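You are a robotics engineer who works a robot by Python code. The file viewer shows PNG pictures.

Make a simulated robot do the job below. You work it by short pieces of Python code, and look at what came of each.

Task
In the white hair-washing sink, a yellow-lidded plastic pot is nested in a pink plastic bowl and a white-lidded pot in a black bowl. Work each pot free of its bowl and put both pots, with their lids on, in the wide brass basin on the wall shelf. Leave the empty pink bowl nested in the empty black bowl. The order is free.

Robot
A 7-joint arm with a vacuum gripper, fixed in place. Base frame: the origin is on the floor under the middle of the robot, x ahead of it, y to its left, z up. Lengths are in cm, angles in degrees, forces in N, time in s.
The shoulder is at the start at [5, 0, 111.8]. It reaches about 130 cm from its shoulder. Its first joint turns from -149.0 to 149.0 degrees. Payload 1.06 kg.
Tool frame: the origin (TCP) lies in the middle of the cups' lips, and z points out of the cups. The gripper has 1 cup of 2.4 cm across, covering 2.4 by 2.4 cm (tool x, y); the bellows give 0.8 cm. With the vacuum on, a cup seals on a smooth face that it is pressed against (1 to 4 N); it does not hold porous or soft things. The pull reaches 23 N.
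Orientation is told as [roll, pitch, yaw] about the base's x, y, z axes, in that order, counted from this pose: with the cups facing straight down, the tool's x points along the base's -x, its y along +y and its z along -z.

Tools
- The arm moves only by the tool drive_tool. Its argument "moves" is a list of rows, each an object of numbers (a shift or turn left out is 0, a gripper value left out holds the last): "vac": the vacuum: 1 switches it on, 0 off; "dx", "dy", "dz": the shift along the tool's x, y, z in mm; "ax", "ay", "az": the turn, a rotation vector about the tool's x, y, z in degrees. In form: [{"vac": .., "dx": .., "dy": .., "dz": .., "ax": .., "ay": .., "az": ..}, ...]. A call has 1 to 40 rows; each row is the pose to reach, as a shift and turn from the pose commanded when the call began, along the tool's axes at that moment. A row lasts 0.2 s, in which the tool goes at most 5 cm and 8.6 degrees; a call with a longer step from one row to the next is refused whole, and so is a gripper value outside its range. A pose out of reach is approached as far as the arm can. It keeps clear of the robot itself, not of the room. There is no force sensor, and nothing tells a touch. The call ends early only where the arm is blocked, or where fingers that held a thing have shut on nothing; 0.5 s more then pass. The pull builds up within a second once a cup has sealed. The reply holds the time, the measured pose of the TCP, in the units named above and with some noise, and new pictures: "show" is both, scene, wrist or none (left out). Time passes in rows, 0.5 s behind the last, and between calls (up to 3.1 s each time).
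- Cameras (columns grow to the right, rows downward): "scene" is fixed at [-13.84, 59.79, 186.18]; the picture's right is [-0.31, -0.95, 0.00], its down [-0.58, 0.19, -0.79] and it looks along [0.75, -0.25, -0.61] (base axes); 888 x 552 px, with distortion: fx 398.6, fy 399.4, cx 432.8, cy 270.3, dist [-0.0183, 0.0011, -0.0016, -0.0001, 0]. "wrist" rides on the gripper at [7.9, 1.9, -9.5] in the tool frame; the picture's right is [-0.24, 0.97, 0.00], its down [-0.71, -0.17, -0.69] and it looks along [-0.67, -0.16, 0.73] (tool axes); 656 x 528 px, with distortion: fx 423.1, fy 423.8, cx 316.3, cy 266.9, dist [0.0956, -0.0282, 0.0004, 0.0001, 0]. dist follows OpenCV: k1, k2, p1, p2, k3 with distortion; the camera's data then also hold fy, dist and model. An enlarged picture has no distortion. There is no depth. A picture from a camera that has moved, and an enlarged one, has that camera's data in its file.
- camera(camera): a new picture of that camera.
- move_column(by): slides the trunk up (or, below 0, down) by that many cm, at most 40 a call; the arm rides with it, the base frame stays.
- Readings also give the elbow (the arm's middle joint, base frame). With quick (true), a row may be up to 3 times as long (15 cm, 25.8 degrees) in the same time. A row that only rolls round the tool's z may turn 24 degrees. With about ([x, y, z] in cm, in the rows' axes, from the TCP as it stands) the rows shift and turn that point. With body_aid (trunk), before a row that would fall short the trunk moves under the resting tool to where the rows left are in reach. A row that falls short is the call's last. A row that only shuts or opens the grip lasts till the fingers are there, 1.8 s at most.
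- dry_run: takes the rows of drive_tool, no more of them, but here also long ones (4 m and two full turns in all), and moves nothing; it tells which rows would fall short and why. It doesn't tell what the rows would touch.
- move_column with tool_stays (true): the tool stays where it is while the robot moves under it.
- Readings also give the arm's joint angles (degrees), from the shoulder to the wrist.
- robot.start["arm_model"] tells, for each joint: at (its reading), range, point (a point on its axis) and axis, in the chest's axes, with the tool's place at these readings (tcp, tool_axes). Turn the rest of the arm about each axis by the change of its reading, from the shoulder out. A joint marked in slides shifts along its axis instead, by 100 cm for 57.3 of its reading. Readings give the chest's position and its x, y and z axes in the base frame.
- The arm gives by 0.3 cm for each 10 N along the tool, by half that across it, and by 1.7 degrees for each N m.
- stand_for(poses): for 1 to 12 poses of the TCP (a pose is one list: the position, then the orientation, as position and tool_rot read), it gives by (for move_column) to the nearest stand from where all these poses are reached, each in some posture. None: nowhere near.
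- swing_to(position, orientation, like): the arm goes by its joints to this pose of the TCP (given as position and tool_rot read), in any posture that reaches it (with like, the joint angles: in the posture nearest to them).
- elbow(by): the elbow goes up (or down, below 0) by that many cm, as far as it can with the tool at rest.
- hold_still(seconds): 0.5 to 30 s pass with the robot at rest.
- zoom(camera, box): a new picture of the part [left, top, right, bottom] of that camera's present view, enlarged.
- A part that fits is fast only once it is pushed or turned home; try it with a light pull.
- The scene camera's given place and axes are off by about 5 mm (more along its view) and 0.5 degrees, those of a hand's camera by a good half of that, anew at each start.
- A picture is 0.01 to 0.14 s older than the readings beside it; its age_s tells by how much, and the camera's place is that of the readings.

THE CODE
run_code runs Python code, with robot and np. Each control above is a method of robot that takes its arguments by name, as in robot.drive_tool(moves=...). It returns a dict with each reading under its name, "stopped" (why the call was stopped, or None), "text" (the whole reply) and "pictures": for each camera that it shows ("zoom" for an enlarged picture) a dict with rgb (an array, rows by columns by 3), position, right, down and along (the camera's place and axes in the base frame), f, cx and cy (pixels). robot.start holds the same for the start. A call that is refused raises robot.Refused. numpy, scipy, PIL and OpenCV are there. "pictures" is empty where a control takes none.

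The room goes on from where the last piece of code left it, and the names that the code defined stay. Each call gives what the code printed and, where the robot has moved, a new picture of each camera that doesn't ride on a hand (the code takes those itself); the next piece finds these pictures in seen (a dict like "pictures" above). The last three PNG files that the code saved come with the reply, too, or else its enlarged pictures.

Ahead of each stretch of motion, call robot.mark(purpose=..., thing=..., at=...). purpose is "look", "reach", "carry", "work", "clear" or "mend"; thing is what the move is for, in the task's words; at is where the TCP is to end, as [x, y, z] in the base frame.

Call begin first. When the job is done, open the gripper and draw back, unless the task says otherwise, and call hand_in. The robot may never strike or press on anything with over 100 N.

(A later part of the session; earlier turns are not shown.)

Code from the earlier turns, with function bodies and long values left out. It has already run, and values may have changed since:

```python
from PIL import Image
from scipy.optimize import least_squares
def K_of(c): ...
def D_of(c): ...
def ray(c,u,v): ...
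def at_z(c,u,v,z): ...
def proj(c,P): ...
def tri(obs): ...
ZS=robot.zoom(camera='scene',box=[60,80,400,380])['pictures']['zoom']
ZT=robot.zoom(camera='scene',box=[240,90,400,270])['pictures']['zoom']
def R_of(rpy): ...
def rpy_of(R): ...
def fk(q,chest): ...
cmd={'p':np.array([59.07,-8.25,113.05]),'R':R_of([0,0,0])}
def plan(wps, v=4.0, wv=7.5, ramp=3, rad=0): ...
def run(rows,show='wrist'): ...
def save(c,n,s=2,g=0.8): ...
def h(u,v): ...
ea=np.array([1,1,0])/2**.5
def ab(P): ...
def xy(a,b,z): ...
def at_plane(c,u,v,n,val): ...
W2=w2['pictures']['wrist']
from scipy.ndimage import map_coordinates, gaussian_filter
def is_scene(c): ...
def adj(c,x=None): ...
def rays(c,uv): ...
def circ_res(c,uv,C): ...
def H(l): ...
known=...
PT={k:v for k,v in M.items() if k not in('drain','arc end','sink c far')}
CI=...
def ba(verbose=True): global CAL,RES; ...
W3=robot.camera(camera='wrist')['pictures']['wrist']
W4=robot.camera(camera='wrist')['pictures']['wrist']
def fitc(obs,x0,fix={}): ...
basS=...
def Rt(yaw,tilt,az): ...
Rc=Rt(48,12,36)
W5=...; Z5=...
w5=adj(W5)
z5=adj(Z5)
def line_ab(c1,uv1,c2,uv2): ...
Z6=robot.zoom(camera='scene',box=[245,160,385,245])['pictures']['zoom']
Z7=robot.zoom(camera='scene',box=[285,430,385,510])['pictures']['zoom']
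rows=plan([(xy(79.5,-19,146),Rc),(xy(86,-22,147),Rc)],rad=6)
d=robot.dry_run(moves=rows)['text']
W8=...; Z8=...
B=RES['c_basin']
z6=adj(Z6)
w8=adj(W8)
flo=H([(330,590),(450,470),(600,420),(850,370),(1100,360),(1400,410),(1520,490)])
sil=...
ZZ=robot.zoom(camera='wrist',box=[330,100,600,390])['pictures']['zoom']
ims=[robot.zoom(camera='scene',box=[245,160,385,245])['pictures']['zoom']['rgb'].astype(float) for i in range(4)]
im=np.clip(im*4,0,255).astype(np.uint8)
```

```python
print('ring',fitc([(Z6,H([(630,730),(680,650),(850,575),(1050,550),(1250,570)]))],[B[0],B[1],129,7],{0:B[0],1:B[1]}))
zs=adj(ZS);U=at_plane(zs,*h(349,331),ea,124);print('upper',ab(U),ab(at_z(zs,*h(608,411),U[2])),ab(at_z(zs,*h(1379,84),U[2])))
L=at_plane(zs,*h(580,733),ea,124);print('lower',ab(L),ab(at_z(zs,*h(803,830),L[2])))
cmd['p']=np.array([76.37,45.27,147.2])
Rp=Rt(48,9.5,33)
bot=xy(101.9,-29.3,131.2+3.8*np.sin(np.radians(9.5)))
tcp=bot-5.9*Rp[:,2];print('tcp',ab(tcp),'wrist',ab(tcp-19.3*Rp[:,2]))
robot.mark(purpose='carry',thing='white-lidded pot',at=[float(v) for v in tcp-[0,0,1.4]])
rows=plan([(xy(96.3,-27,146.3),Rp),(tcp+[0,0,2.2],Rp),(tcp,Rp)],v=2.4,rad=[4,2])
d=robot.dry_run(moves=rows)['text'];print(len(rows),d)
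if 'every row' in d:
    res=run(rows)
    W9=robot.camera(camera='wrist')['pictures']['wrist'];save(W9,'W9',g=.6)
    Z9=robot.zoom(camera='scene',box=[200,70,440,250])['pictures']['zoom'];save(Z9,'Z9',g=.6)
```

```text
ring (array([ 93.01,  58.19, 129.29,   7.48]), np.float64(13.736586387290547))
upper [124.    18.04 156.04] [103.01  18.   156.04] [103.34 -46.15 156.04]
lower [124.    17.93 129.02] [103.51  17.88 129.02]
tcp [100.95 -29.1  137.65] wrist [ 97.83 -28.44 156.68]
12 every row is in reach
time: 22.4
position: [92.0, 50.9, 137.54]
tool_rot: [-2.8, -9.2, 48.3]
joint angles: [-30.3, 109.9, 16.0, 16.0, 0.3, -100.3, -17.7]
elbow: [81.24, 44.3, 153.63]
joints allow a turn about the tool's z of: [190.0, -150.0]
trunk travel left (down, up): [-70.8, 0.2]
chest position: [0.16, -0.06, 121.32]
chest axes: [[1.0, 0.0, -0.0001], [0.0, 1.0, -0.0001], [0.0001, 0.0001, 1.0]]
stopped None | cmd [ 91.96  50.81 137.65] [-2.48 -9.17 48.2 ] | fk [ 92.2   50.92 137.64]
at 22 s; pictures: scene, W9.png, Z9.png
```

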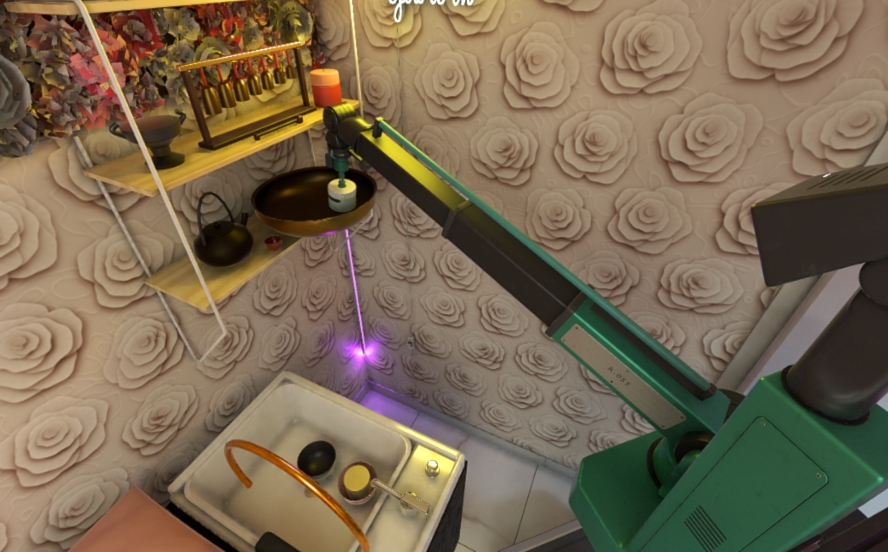

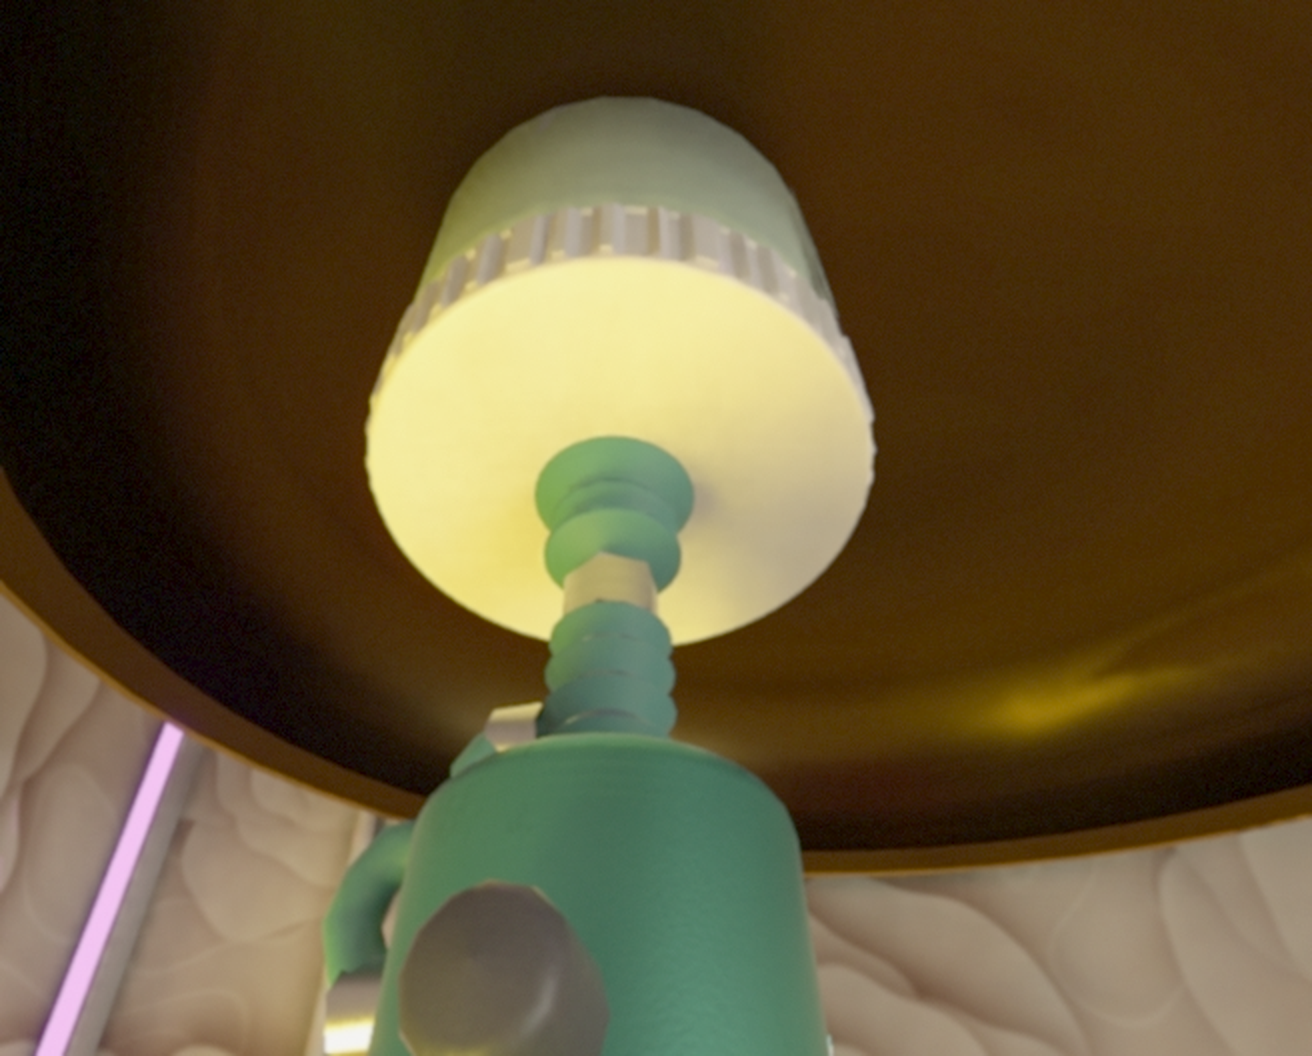

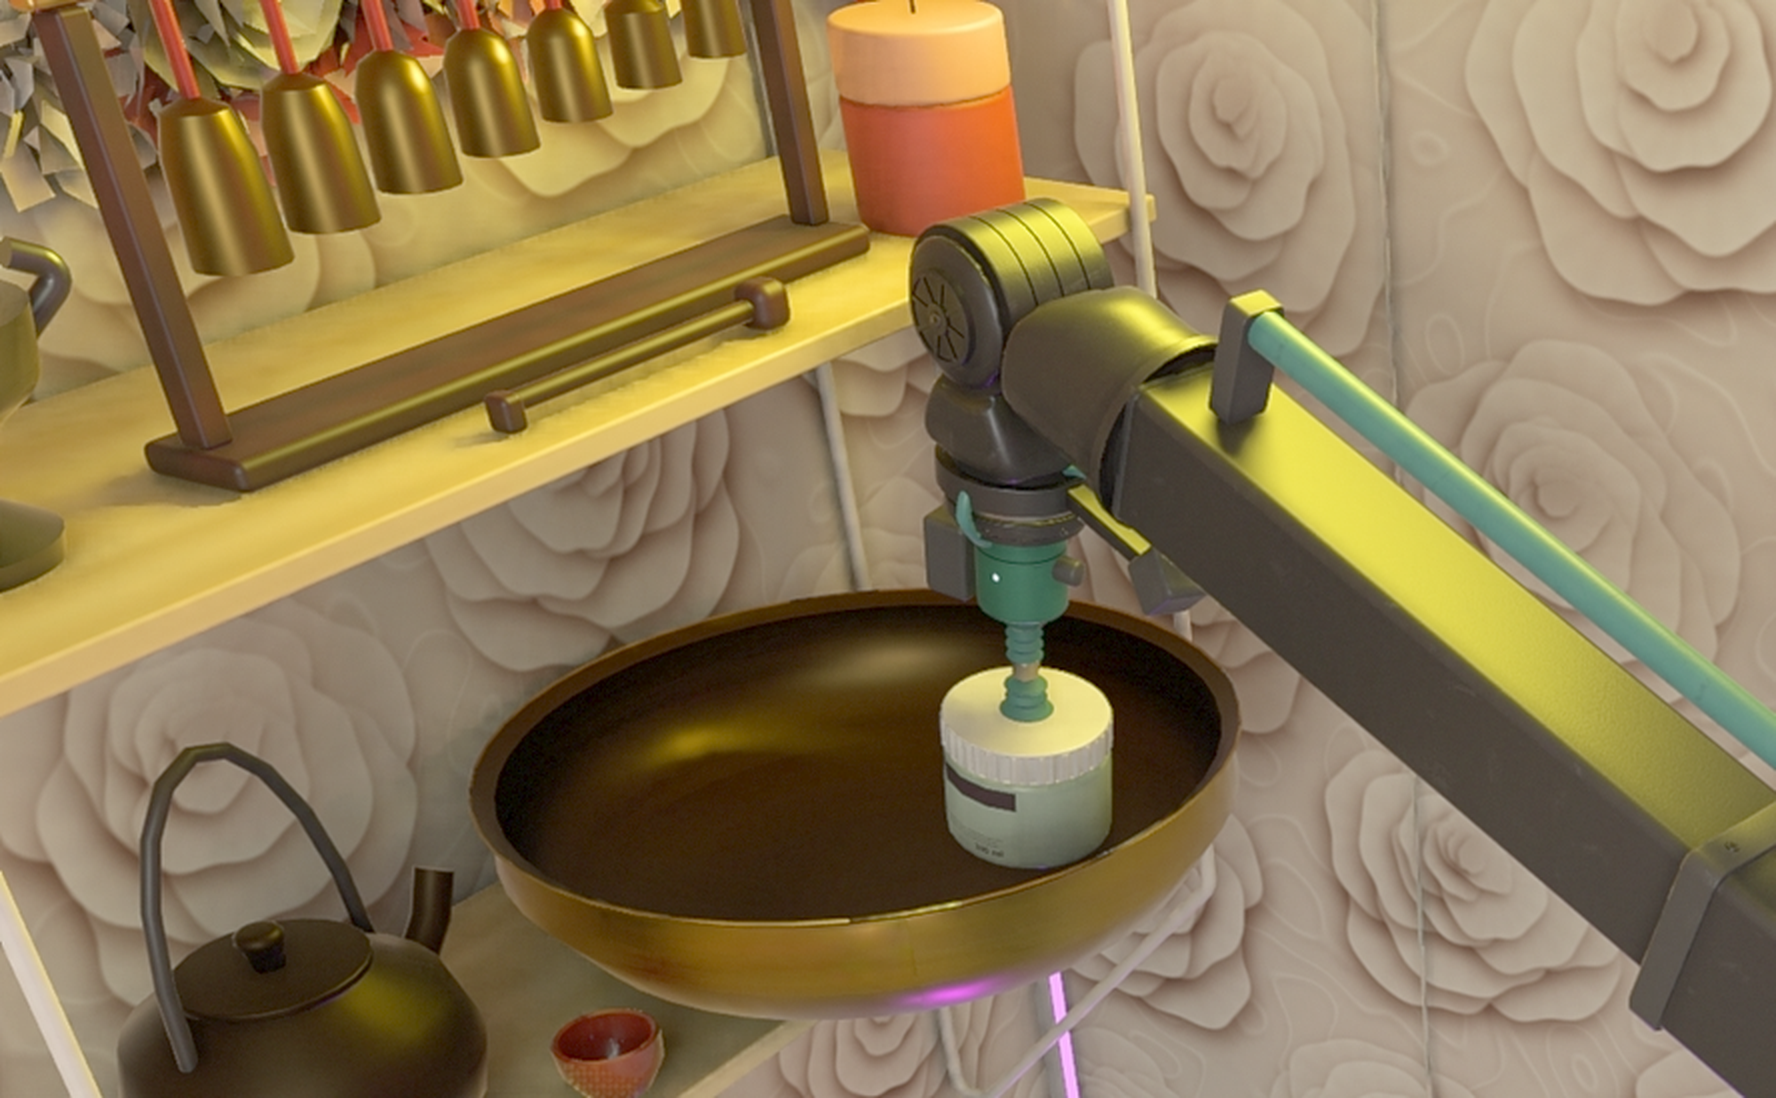

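```python
def edges(c,wins=((40,60),(118,142),(210,235)),u=310):
    im=c['rgb'].astype(float)[:,u-4:u+5].mean(1);g=np.linalg.norm(np.gradient(gaussian_filter(im,(1,0)),axis=0),axis=1);out=[]
    for a_,b_ in wins:
        i=a_+np.argmax(g[a_:b_]);out.append(i+.5*(g[i-1]-g[i+1])/(g[i-1]-2*g[i]+g[i+1]))
    return np.array(out)
for c in (W2,W3,W4,W5,W8,W9):print(edges(c))
res=run(plan([(cmd['p']-[0,0,1.0],cmd['R'])],v=.6,ramp=2))
W10=robot.camera(camera='wrist')['pictures']['wrist'];save(W10,'W10',g=.6);print(edges(W10))
Z10=robot.zoom(camera='scene',box=[200,70,440,250])['pictures']['zoom'];save(Z10,'Z10',g=.6)
```

```text
[ 48.23 134.4  214.84]
[ 50.8  130.94 221.68]
[ 51.1  132.   221.91]
[ 49.22 131.4  219.66]
[ 48.91 130.13 218.57]
[ 48.43 128.07 217.7 ]
time: 23.5
position: [91.76, 50.91, 137.01]
tool_rot: [-2.9, -9.1, 48.3]
joint angles: [-30.3, 109.5, 15.9, 15.9, 0.2, -100.0, -17.7]
elbow: [81.19, 44.68, 152.24]
joints allow a turn about the tool's z of: [190.0, -150.0]
trunk travel left (down, up): [-70.8, 0.2]
chest position: [0.1, -0.07, 121.33]
chest axes: [[1.0, 0.0002, 0.0004], [-0.0002, 1.0, 0.0], [-0.0004, 0.0, 1.0]]
stopped None | cmd [ 91.96  50.81 136.65] [-2.48 -9.17 48.2 ] | fk [ 92.05  50.83 136.84]
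[ 47.46 128.78 218.08]
at 24 s; pictures: scene, W10.png, Z10.png
```

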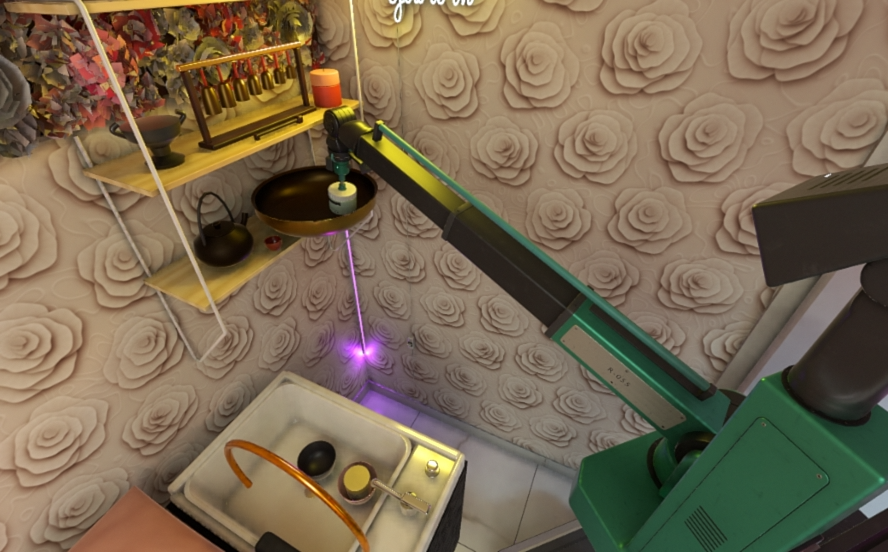

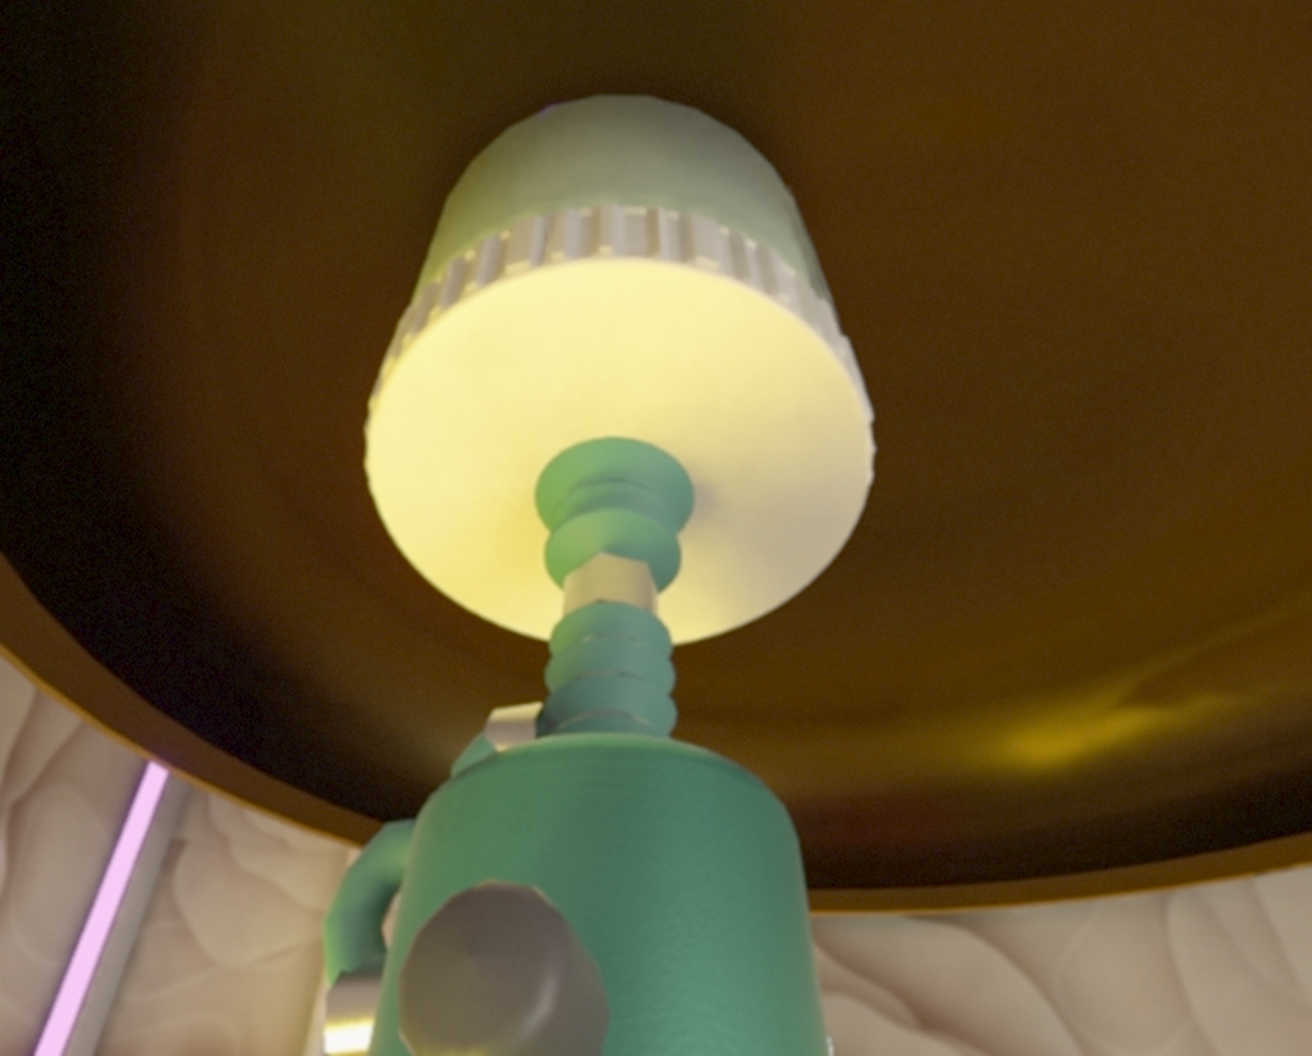

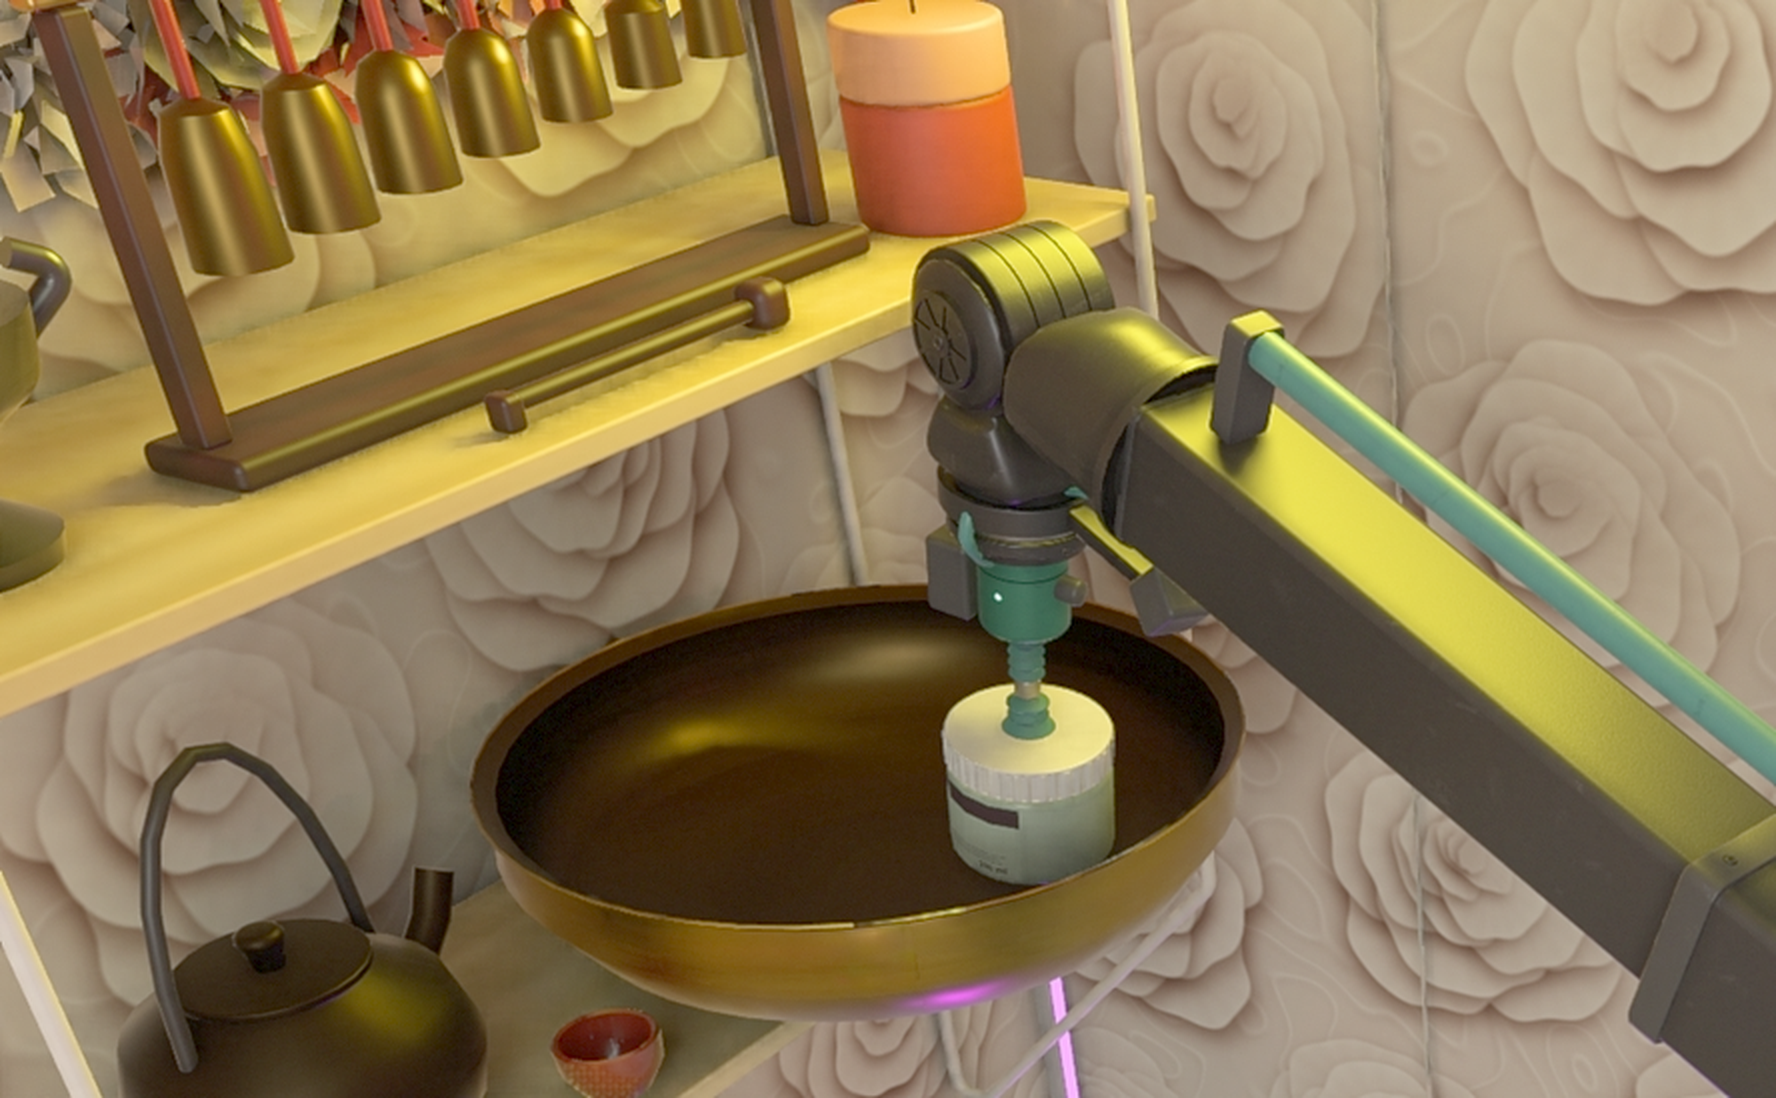

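```python
end=xy(84,-22,141)
robot.mark(purpose='clear',thing='white-lidded pot',at=[float(v) for v in end])
t=cmd['R'].T@np.array([0,0,2.5]);up=dict(dx=float(t[0]),dy=float(t[1]),dz=float(t[2]))
res=run([dict(up,vac=1),dict(up,vac=0),dict(up,vac=0)])
W11=robot.camera(camera='wrist')['pictures']['wrist'];save(W11,'W11',g=.6);print(edges(W11))
Z11=robot.zoom(camera='scene',box=[200,70,440,250])['pictures']['zoom'];save(Z11,'Z11',g=.6)
```

```text
time: 24.8
position: [91.79, 50.88, 136.96]
tool_rot: [-2.3, -8.9, 48.3]
joint angles: [-30.2, 109.5, 15.9, 15.9, 0.5, -100.3, -17.7]
elbow: [81.26, 44.5, 152.45]
joints allow a turn about the tool's z of: [190.0, -150.0]
trunk travel left (down, up): [-70.8, 0.2]
chest position: [0.14, -0.06, 121.32]
chest axes: [[1.0, -0.0001, 0.0001], [0.0001, 1.0, -0.0002], [-0.0001, 0.0002, 1.0]]
stopped None | cmd [ 91.96  50.81 136.9 ] [-2.48 -9.17 48.2 ] | fk [ 92.04  50.72 136.82]
[ 57.59 141.59 214.21]
at 25 s; pictures: scene, W11.png, Z11.png
```

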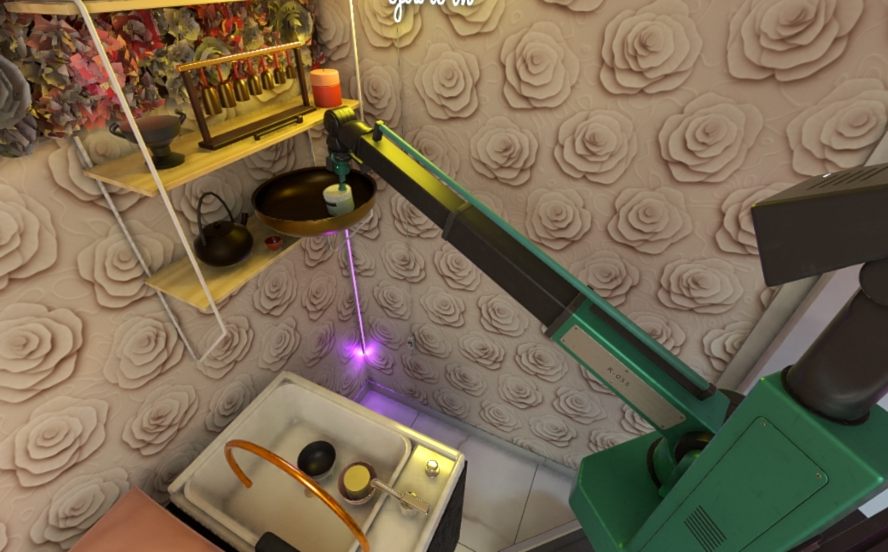

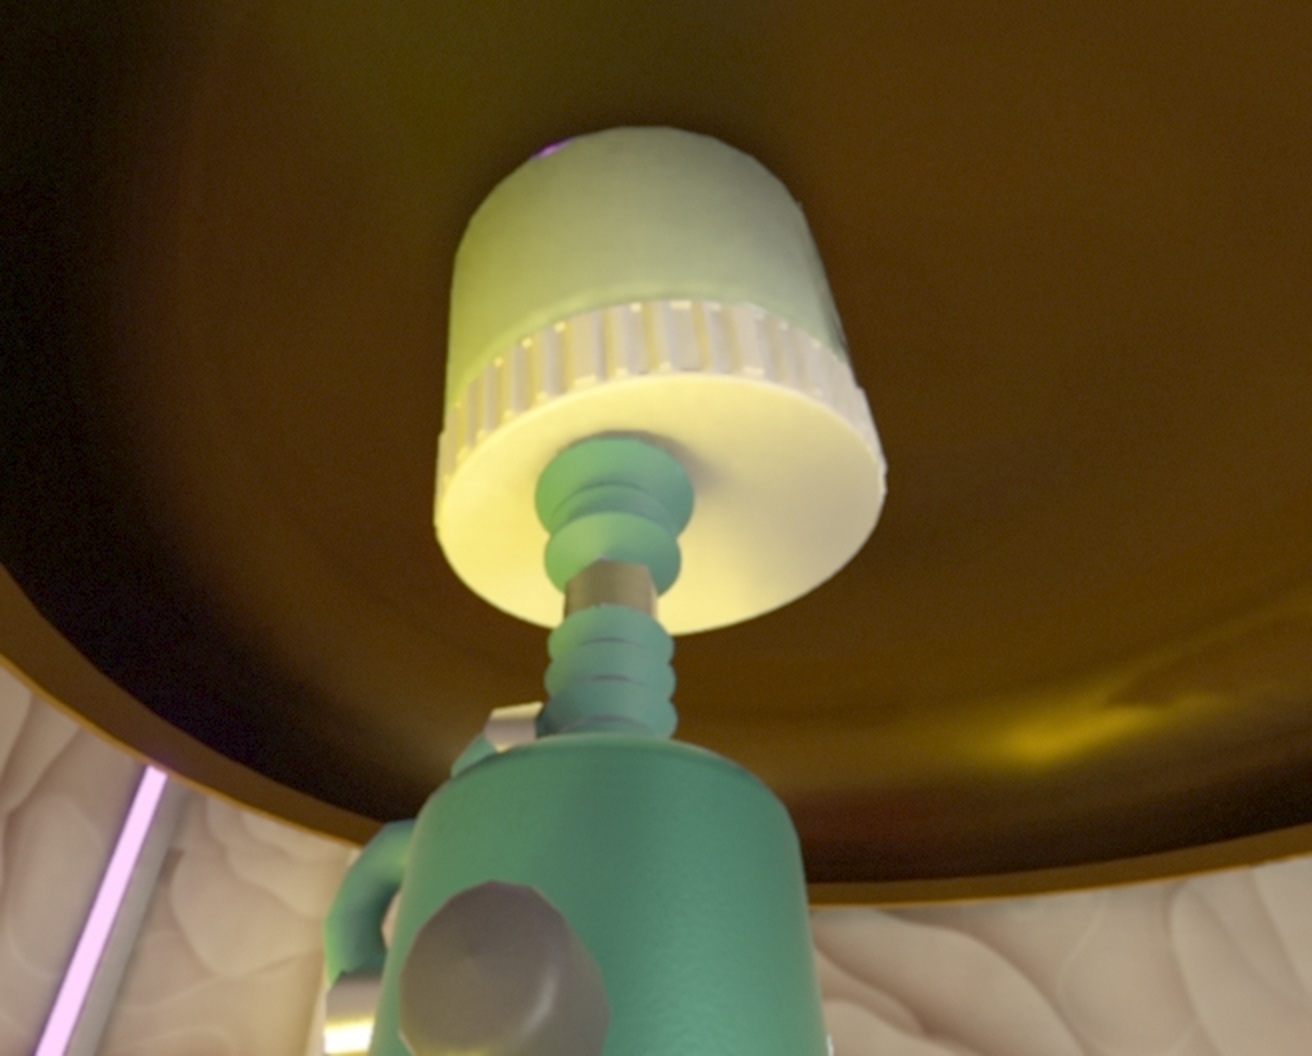

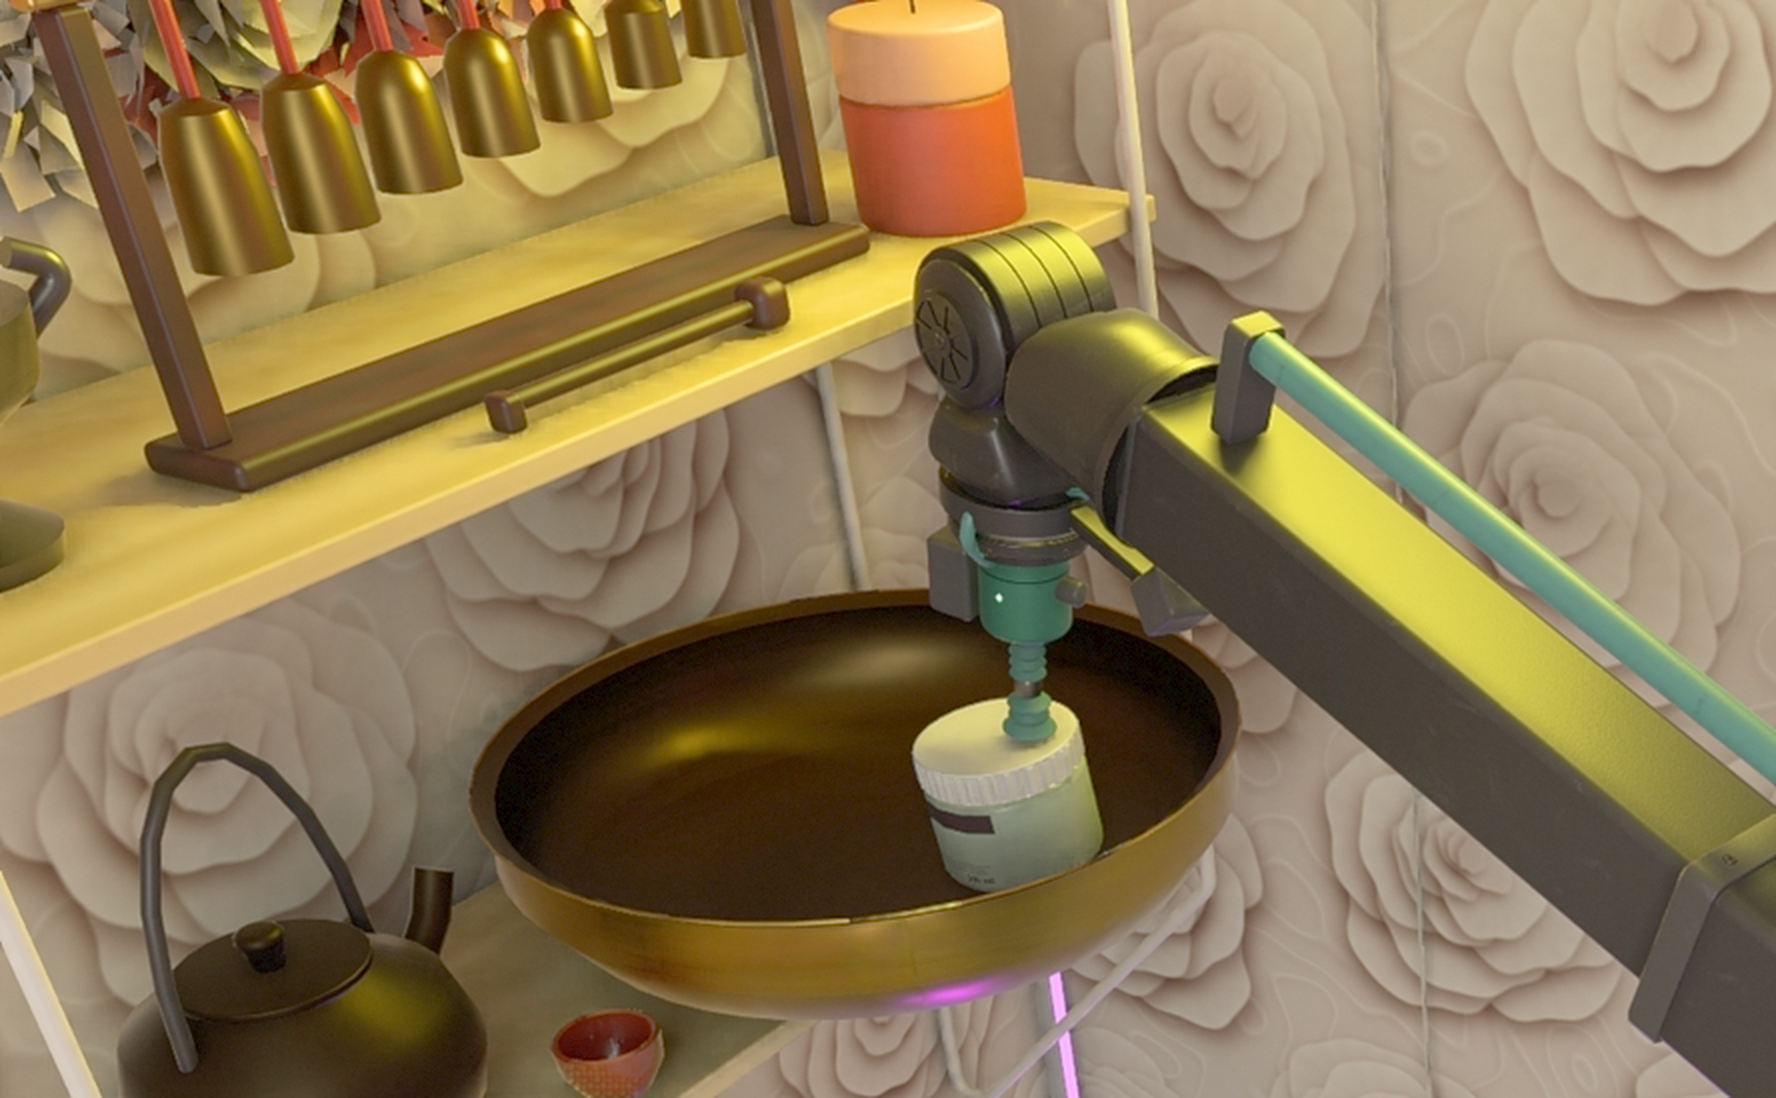

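```python
def circ3(c,uv,C,n,r):
    t=np.linspace(0,2*np.pi,241);e1=np.cross(n,[0,1,0]);e1/=np.linalg.norm(e1);e2=np.cross(n,e1)
    pp=proj(c,C+r*(np.outer(np.cos(t),e1)+np.outer(np.sin(t),e2)))
    uv=np.array(uv,float);mid=(pp[1:]+pp[:-1])/2;tg=np.diff(pp,axis=0);tg/=np.linalg.norm(tg,axis=1,keepdims=True)
    i=np.argmin(((uv[:,None]-mid[None])**2).sum(2),1);e=uv-mid[i]
    return e[:,0]*tg[i,1]-e[:,1]*tg[i,0]
def nn(x): n=np.array([x[3],x[4],1]);return n/np.linalg.norm(n)
def fitpot(obs,x0):
    s=least_squares(lambda x:np.concatenate([circ3(adj(c),uv,x[:3]-dd*nn(x),nn(x),r) for c,uv,dd,r in obs]),np.r_[x0,0,0])
    return s.x[:3],nn(s.x),np.abs(s.fun).max()
C,n,e=fitpot([(W11,H([(437,525),(480,440),(580,388),(690,372),(800,392),(885,475),(840,568),(760,617),(680,635),(540,618),(470,580)]),0,3.8),
 (W11,H([(470,220),(550,152),(650,126),(740,147),(795,197)]),5.9,3.79),
 (Z11,H([(912,750),(935,720),(990,700),(1079,722),(1060,750),(1000,773),(945,773)]),0,3.8)],[93,52,136])
print('white lid',ab(C),'bottom',ab(C-5.9*n),'axis',ab(n),np.degrees(np.arccos(n[2])),e)
res=run(plan([(xy(99.8,-28.8,140.3),cmd['R']),(xy(85,-22,140),cmd['R'])],v=3.5,rad=3),show='none')
Ry=R_of([0,0,105])
robot.mark(purpose='reach',thing='yellow-lidded pot',at=[44.58,62.93,70])
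rows=plan([(xy(77,11,88),Ry),([44.58,62.93,76],Ry)],v=4.5,rad=8)
d=robot.dry_run(moves=rows)['text'];print(len(rows),d)
if 'every row' in d:
    res=run(rows)
    W12=robot.camera(camera='wrist')['pictures']['wrist'];save(W12,'W12')
    Z12=robot.zoom(camera='scene',box=[290,410,450,530])['pictures']['zoom'];save(Z12,'Z12')
    Z13=robot.zoom(camera='scene',box=[245,160,385,245])['pictures']['zoom'];save(Z13,'Z13',s=1,g=.6)
```

```text
white lid [102.79 -28.75 136.11] bottom [102.42 -29.1  130.23] axis [0.06 0.06 1.  ] 4.9118394514070465 1.8742562107125662
time: 26.9
position: [75.55, 44.57, 139.91]
tool_rot: [-2.5, -9.0, 48.3]
joint angles: [-32.2, 115.1, 11.7, 11.7, 0.1, -105.6, -15.8]
elbow: [65.55, 38.06, 154.42]
joints allow a turn about the tool's z of: [180.0, -150.0]
trunk travel left (down, up): [-70.8, 0.2]
chest position: [0.14, -0.06, 121.32]
chest axes: [[1.0, 0.0, 0.0001], [0.0, 1.0, -0.0001], [-0.0001, 0.0001, 1.0]]
stopped None | cmd [ 75.66  44.55 140.  ] [-2.48 -9.17 48.2 ] | fk [ 75.9   44.54 139.97]
20 every row is in reach
time: 31.2
position: [44.57, 62.89, 75.87]
tool_rot: [-0.1, -0.2, 105.1]
joint angles: [-57.8, 70.6, 8.8, 8.8, 0.1, -70.4, -47.3]
elbow: [39.69, 54.94, 98.67]
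joints allow a turn about the tool's z of: [220.0, -120.0]
trunk travel left (down, up): [-70.8, 0.2]
chest position: [0.14, -0.06, 121.32]
chest axes: [[1.0, 0.0, 0.0001], [0.0, 1.0, -0.0002], [-0.0001, 0.0002, 1.0]]
stopped None | cmd [44.58 62.93 76.  ] [  0.   0. 105.] | fk [44.71 62.84 75.88]
at 31 s; pictures: scene, W12.png, Z12.png, Z13.png
```

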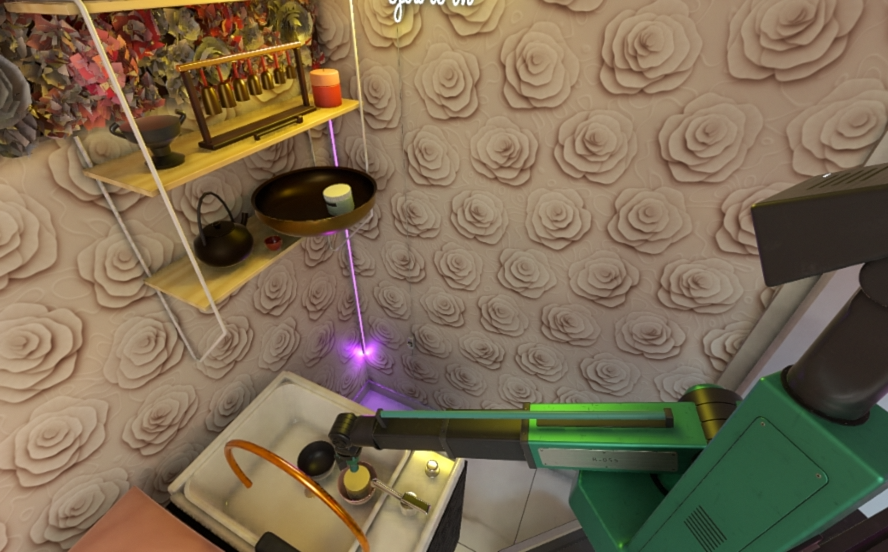

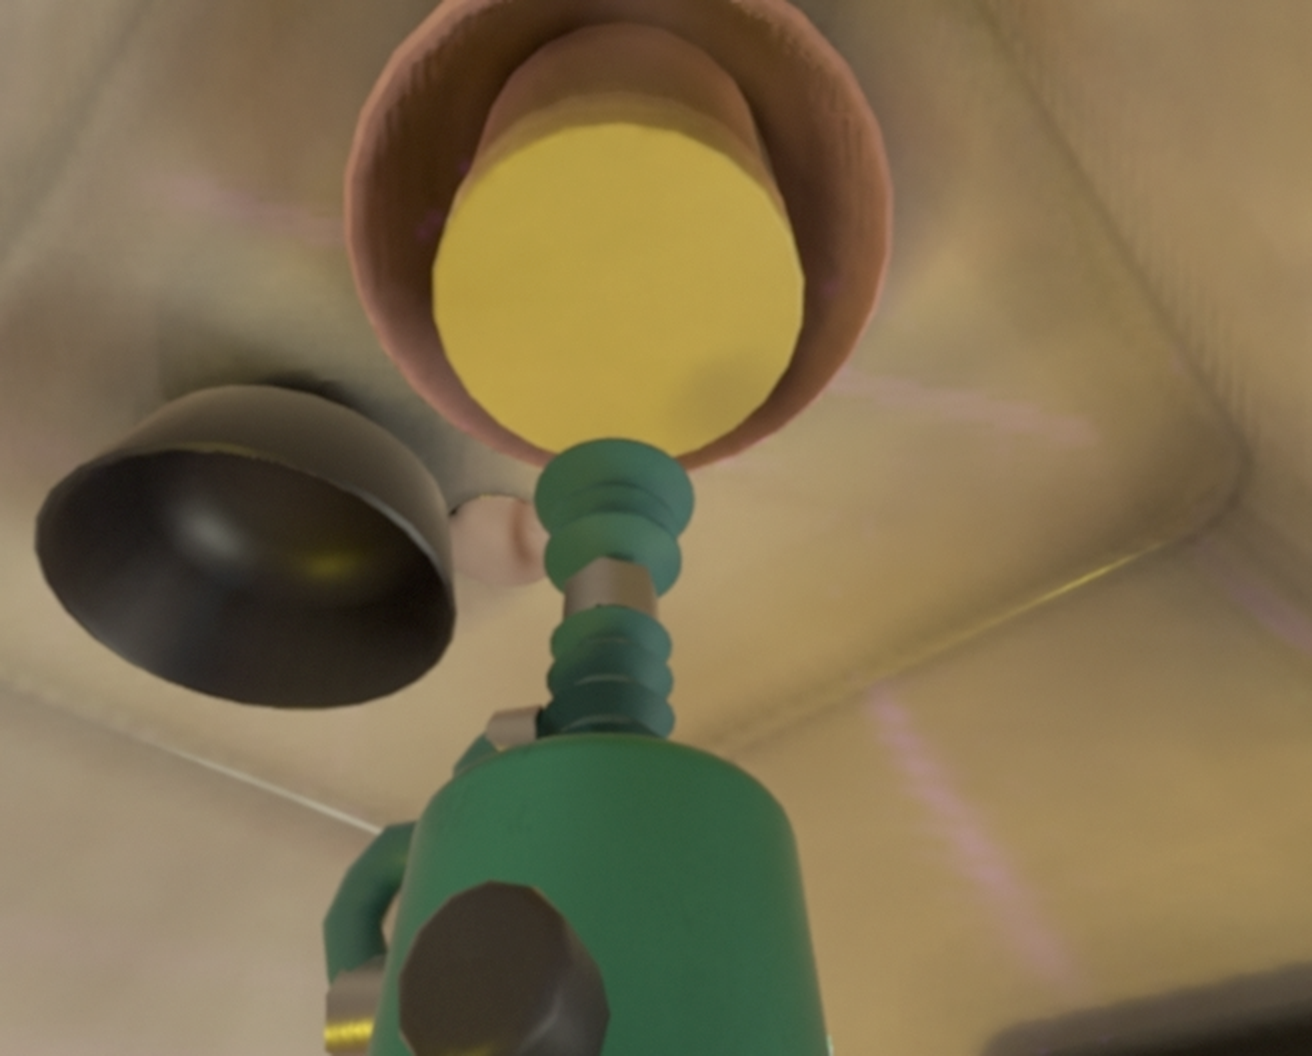

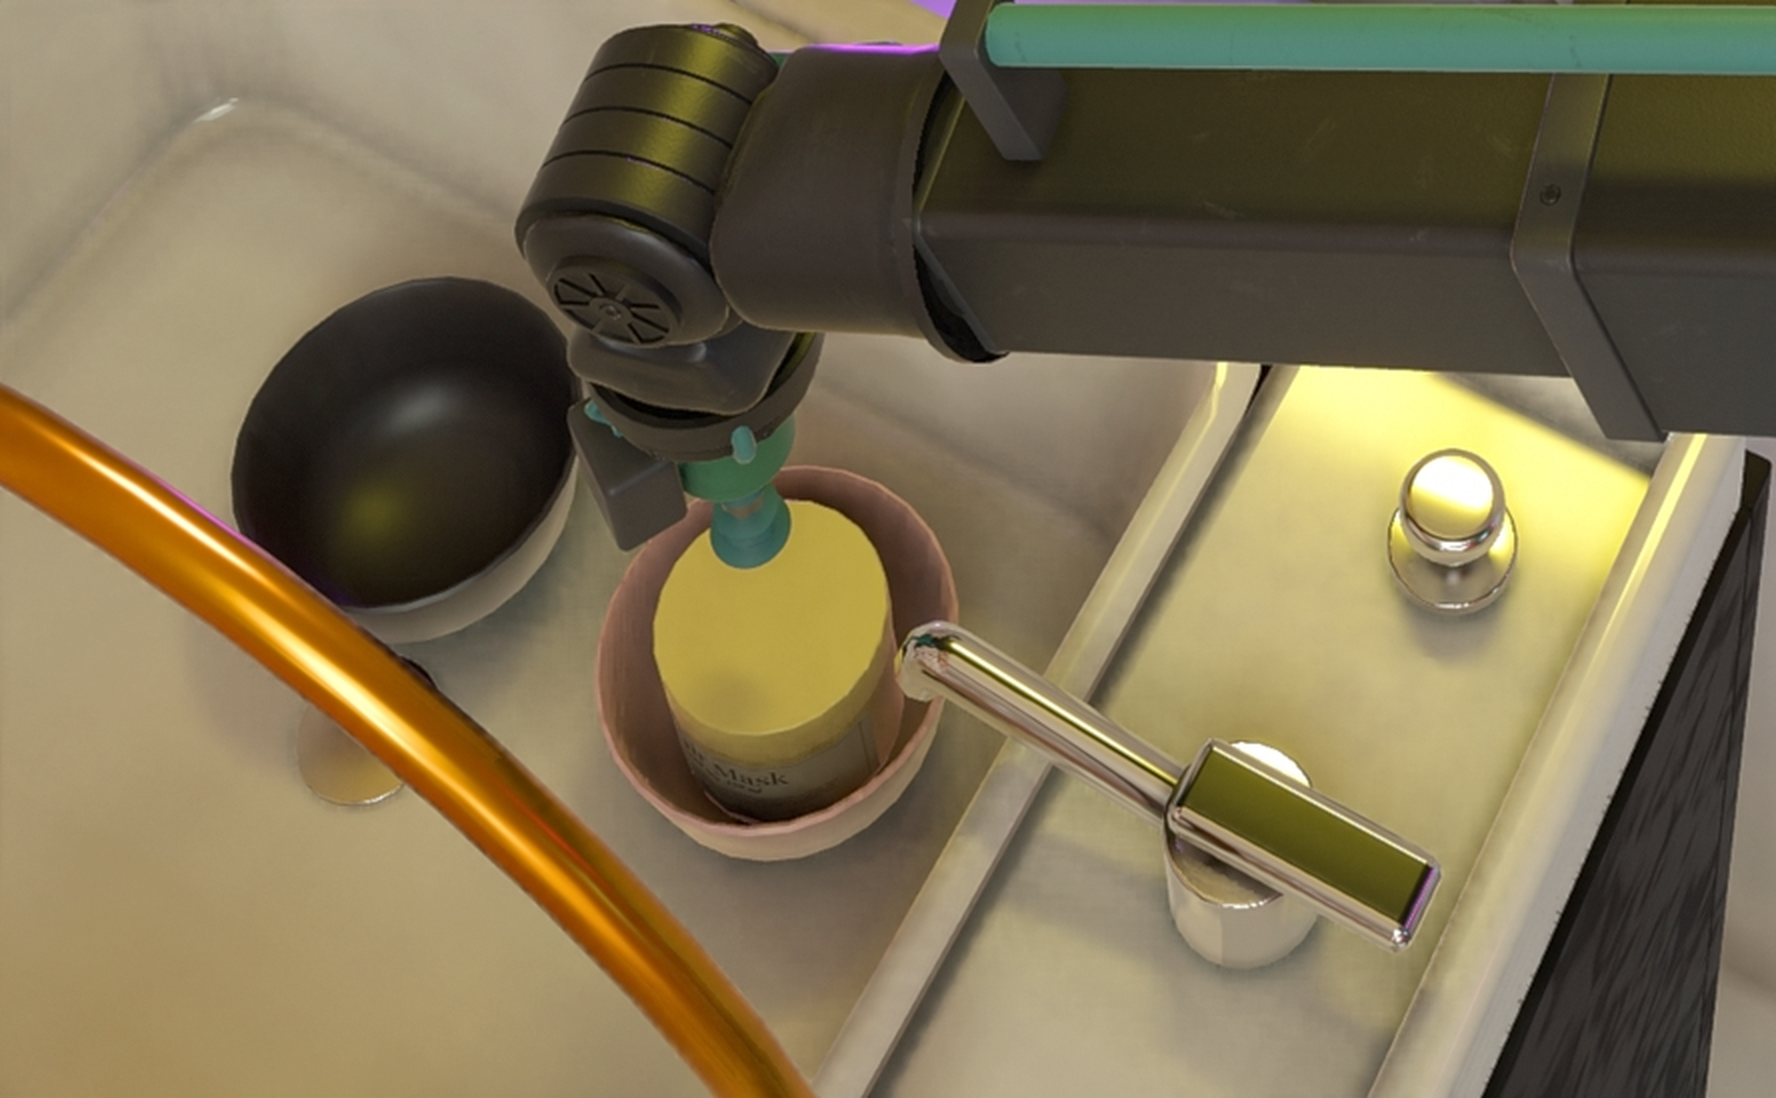

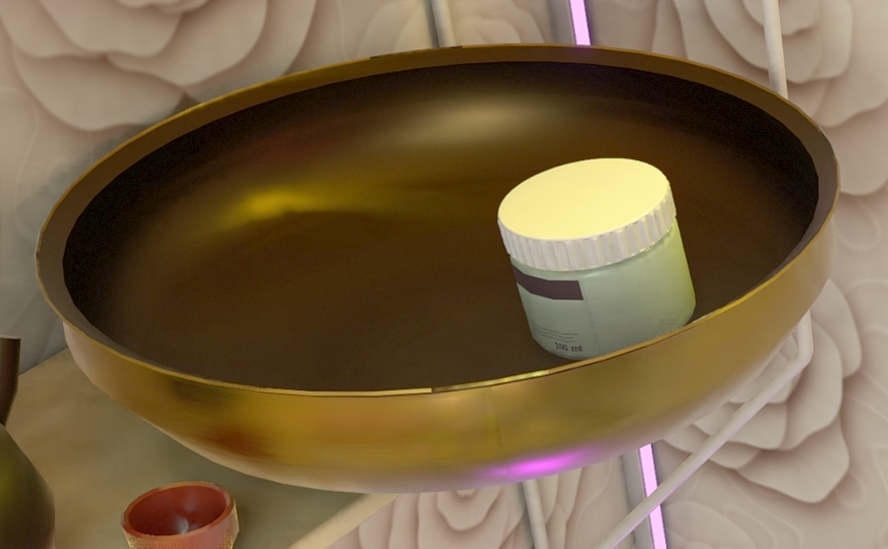

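```python
CI['yellow'][1].append((W12,H([(432,290),(458,205),(530,143),(620,121),(705,143),(772,200),(805,290),(780,380),(730,432),(520,438),(455,375)]),1.5))
CI['pink'][1].append((W12,H([(344,205),(362,110),(420,20),(372,330),(440,415),(520,458),(740,453),(820,395),(875,310),(894,205),(870,100),(815,18)]),1.5))
CI['black'][1].append((W12,H([(35,535),(60,603),(130,662),(220,698),(310,710),(390,695),(450,640),(55,487)]),1.5))
ba(False)
Y=RES['c_yellow']
if abs(Y[2]-70.2)<0.6 and np.linalg.norm(Y[:2]-[44.58,62.93])<.5:
    cmd['p']=np.array([44.6,62.88,75.9])
    tgt=[float(Y[0]),float(Y[1]),float(Y[2]-.35)]
    rows=plan([(tgt,cmd['R'])],v=1.6);rows[-2]['vac']=1
    res=run(rows);print(edges(res['pictures']['wrist']))
    robot.mark(purpose='work',thing='yellow-lidded pot',at=tgt[:2]+[73.2])
    res=run([dict(vac=1),dict(vac=1)]+plan([(tgt[:2]+[73.2],cmd['R'])],v=1.0))
    W14=robot.camera(camera='wrist')['pictures']['wrist'];save(W14,'W14')
    Z14=robot.zoom(camera='scene',box=[290,420,400,520])['pictures']['zoom'];save(Z14,'Z14')
```

```text
cal [ 0.26 -0.14 -0.25  0.42  0.23  0.16  0.29  0.06 -0.57 -0.05 -0.03  0.09
  1.22] known [-0.49  0.68 -0.24  0.75  0.62  0.11  1.3   2.56  0.61  2.26  0.52 -1.1
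  0.26 -0.66] cup [-0.18 -0.47 -0.19 -0.05 -0.61  0.1   0.35]
circle white [55.18 73.54 70.32  3.8 ] [91.02 12.98 70.32] sd [0.03 0.06 0.08 0.02] res 2.7
circle yellow [44.48 62.95 70.43  3.65] [75.97 13.06 70.43] sd [0.03 0.06 0.09 0.02] res 2.2
circle black [55.14 73.56 68.32  5.75] [91.   13.02 68.32] sd [0.03 0.06 0.09 0.03] res 2.2
circle pink [44.47 62.92 68.49  5.72] [75.93 13.04 68.49] sd [0.03 0.06 0.1  0.02] res 3.8
circle basin [ 92.98  58.18 136.95  17.14] [106.89 -24.61 136.95] sd [0.13 0.08 0.09 0.08] res 2.0
time: 32.6
position: [44.58, 62.96, 71.87]
tool_rot: [-0.1, -0.2, 105.1]
joint angles: [-57.9, 67.9, 9.2, 9.2, 0.1, -67.7, -47.3]
elbow: [39.54, 54.93, 94.73]
out of reach, approached as far as the arm can: row 5 (row 5: the arm would meet the robot's body; short by 0.6 cm and 0.0 degrees)
joints allow a turn about the tool's z of: [220.0, -120.0]
trunk travel left (down, up): [-70.8, 0.2]
chest position: [0.15, -0.06, 121.32]
chest axes: [[1.0, 0.0, 0.0], [0.0, 1.0, -0.0002], [0.0, 0.0002, 1.0]]
stopped None | cmd [44.48 62.95 70.08] [  0.   0. 105.] | fk [44.6  62.89 71.88]
[ 45.68 118.28 218.35]
time: 35.1
position: [44.52, 62.93, 74.93]
tool_rot: [-0.1, -0.2, 105.1]
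joint angles: [-57.8, 70.0, 8.9, 8.9, 0.1, -69.8, -47.3]
elbow: [39.45, 54.88, 97.72]
joints allow a turn about the tool's z of: [220.0, -120.0]
trunk travel left (down, up): [-70.8, 0.2]
chest position: [0.15, -0.05, 121.32]
chest axes: [[1.0, 0.0, 0.0], [0.0, 1.0, -0.0002], [0.0, 0.0002, 1.0]]
stopped None | cmd [44.48 62.95 73.2 ] [  0.   0. 105.] | fk [44.74 62.9  74.98]
at 35 s; pictures: scene, W14.png, Z14.png
```

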